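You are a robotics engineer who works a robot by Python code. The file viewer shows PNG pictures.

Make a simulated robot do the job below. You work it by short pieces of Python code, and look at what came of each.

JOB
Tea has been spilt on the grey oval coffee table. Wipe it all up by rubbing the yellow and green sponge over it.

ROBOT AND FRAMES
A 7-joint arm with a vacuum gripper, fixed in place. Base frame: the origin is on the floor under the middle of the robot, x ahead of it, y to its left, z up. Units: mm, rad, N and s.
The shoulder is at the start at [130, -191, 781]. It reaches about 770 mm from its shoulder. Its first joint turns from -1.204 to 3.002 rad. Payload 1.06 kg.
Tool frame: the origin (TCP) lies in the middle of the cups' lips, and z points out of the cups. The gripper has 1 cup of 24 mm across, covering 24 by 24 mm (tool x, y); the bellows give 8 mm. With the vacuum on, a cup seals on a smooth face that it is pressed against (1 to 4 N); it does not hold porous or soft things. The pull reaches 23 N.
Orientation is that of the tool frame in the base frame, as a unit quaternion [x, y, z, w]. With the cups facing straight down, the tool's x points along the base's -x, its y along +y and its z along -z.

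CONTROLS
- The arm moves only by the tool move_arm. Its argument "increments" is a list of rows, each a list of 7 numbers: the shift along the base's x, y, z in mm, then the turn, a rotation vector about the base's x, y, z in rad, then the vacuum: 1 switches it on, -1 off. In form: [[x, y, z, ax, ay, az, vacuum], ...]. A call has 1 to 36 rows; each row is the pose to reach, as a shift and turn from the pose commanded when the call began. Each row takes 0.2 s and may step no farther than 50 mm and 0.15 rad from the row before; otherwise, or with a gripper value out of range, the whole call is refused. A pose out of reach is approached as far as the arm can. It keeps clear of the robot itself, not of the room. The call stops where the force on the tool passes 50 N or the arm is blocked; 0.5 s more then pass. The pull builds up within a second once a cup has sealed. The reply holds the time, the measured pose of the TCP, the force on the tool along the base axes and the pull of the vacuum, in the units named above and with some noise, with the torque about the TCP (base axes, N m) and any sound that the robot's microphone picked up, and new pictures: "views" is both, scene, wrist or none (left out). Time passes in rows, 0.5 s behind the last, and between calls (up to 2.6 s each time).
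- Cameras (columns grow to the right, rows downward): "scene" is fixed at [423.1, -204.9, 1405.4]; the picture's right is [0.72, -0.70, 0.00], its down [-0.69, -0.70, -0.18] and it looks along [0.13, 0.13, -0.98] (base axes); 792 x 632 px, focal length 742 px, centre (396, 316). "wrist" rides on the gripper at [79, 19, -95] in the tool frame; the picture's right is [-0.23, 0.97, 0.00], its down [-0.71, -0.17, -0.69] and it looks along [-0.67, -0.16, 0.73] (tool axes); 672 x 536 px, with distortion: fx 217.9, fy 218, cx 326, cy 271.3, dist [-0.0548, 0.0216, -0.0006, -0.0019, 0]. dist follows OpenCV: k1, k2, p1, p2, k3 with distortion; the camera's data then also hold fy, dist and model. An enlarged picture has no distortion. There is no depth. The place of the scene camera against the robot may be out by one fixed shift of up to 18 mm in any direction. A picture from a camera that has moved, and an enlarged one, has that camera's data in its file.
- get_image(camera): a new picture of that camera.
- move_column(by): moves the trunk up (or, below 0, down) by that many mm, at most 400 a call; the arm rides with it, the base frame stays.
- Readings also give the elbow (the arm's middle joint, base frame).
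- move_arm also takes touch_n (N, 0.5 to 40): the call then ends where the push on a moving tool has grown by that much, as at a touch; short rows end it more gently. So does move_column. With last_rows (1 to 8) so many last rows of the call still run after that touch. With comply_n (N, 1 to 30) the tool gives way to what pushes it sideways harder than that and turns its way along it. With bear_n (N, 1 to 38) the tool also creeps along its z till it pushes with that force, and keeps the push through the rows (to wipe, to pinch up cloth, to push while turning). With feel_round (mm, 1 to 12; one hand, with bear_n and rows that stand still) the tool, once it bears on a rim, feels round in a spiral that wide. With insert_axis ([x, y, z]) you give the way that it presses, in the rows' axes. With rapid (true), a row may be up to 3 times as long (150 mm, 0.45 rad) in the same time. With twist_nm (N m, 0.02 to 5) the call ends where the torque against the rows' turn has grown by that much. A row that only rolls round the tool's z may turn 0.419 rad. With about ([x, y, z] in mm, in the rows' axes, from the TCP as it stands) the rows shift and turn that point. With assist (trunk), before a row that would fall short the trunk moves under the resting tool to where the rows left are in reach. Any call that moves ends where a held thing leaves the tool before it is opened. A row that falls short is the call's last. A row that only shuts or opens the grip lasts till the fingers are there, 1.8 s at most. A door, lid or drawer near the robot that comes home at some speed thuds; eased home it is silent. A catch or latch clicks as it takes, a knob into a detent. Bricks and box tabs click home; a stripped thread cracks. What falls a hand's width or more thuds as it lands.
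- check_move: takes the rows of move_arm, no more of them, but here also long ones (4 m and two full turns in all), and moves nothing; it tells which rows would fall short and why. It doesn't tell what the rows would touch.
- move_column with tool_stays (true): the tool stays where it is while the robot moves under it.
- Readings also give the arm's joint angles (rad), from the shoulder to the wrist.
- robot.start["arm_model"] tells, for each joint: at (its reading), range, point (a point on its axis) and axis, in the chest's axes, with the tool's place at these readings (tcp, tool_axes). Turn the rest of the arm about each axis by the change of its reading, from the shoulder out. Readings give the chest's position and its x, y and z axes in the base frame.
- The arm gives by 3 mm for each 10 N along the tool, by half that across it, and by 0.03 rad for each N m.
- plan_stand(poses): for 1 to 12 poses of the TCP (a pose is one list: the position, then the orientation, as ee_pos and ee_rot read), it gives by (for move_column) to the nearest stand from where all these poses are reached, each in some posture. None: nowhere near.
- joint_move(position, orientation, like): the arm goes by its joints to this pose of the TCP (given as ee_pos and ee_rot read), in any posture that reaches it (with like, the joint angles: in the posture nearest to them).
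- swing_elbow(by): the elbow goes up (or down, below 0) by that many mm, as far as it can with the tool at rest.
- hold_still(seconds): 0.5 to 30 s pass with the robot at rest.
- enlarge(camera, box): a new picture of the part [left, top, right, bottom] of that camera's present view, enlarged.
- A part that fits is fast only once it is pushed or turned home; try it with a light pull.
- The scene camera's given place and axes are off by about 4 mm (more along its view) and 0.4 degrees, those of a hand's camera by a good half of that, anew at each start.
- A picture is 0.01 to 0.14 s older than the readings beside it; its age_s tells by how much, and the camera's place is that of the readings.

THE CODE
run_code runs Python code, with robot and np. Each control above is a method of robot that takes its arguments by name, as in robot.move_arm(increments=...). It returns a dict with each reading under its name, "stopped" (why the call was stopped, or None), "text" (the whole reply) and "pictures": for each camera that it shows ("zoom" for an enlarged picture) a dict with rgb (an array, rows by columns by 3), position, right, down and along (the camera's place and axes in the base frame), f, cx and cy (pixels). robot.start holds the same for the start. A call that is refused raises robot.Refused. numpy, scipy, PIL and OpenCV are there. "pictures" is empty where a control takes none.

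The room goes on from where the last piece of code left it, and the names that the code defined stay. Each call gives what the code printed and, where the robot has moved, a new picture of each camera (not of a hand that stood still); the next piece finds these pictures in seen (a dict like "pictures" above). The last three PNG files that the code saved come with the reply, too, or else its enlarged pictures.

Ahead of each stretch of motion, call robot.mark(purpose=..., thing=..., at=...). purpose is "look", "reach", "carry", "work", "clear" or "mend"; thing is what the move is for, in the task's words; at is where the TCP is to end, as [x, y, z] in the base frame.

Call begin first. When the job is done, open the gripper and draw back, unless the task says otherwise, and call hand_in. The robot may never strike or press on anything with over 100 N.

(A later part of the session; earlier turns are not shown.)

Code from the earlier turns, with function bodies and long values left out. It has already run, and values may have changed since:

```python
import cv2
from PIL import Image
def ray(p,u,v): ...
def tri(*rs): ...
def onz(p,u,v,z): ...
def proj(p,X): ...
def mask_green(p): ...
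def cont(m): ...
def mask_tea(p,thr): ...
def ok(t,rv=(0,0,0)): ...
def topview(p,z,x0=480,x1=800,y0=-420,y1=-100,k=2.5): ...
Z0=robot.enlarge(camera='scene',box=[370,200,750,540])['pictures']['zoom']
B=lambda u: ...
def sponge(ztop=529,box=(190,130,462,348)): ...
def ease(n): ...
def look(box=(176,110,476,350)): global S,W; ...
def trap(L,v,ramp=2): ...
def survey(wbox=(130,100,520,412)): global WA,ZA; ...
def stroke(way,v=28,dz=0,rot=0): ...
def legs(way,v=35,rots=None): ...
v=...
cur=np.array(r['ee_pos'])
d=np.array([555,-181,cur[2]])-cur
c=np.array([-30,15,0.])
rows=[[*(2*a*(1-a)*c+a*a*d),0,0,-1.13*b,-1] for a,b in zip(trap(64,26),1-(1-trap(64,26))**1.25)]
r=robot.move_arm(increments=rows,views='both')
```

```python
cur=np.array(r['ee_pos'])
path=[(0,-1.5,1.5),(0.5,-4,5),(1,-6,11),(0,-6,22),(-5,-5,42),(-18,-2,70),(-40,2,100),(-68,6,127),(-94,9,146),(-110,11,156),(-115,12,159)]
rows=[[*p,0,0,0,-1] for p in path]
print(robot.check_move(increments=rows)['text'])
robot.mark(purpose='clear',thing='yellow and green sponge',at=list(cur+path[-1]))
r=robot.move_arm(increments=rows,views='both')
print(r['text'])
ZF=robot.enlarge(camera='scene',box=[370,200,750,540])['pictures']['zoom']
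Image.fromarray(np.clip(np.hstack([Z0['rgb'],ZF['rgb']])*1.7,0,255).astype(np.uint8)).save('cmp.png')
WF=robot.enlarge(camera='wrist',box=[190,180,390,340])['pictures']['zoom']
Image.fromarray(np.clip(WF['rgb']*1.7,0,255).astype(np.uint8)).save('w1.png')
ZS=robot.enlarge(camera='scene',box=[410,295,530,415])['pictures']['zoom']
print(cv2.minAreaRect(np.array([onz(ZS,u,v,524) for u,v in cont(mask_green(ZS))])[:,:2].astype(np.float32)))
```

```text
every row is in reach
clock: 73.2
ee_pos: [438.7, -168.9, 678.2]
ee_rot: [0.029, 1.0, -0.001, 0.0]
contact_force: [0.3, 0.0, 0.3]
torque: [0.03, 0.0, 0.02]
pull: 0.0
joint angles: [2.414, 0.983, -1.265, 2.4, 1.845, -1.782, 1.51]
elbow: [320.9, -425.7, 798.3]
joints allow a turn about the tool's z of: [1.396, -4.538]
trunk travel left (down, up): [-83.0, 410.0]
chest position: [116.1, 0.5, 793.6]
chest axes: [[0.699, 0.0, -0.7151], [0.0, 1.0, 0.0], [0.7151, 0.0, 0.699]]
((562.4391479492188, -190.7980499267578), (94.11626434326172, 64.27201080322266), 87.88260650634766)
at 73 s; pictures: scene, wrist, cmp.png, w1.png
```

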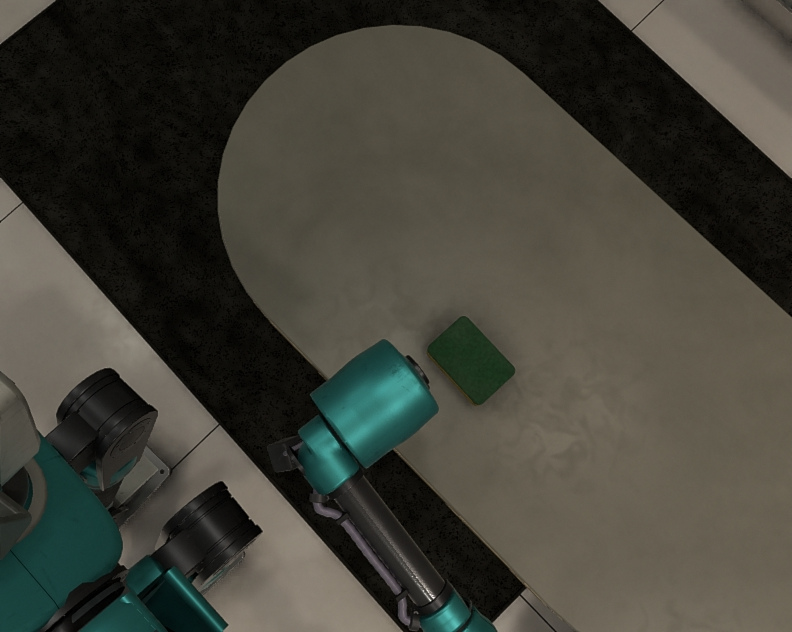

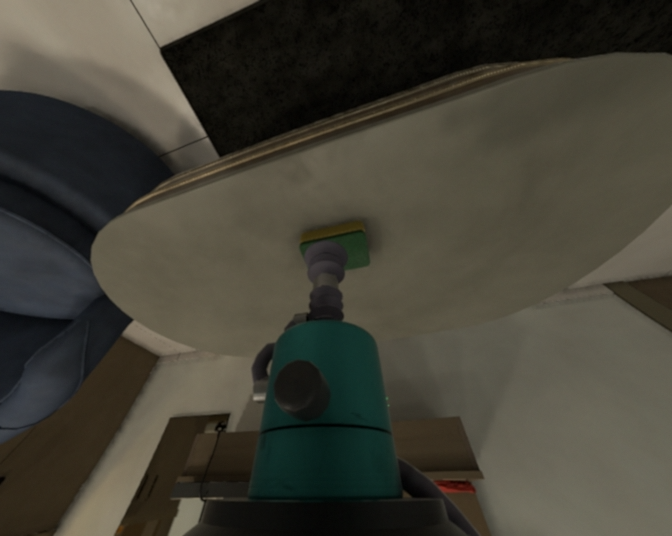

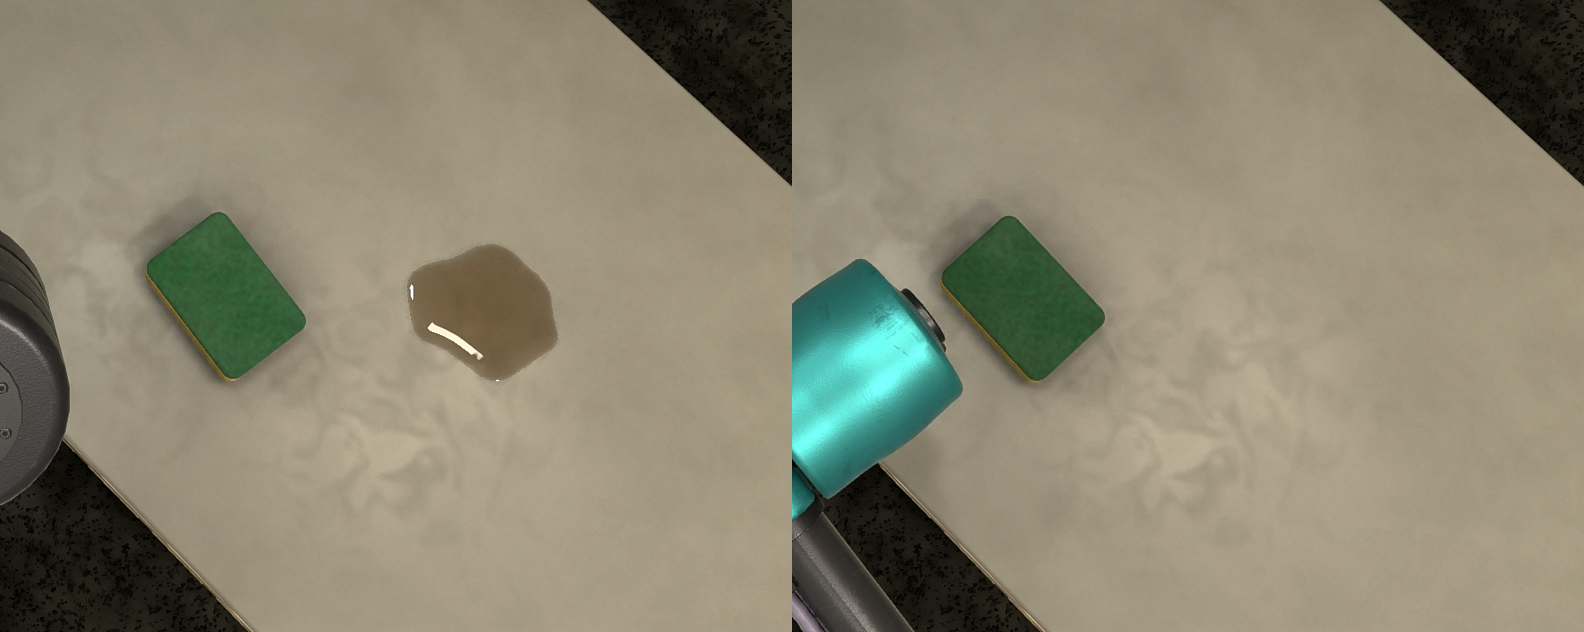

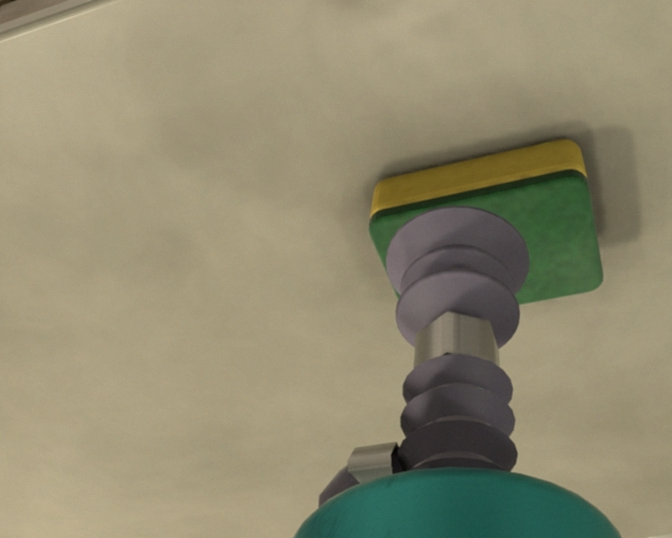

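Request:
hand_in()

```text
Handed in.
```

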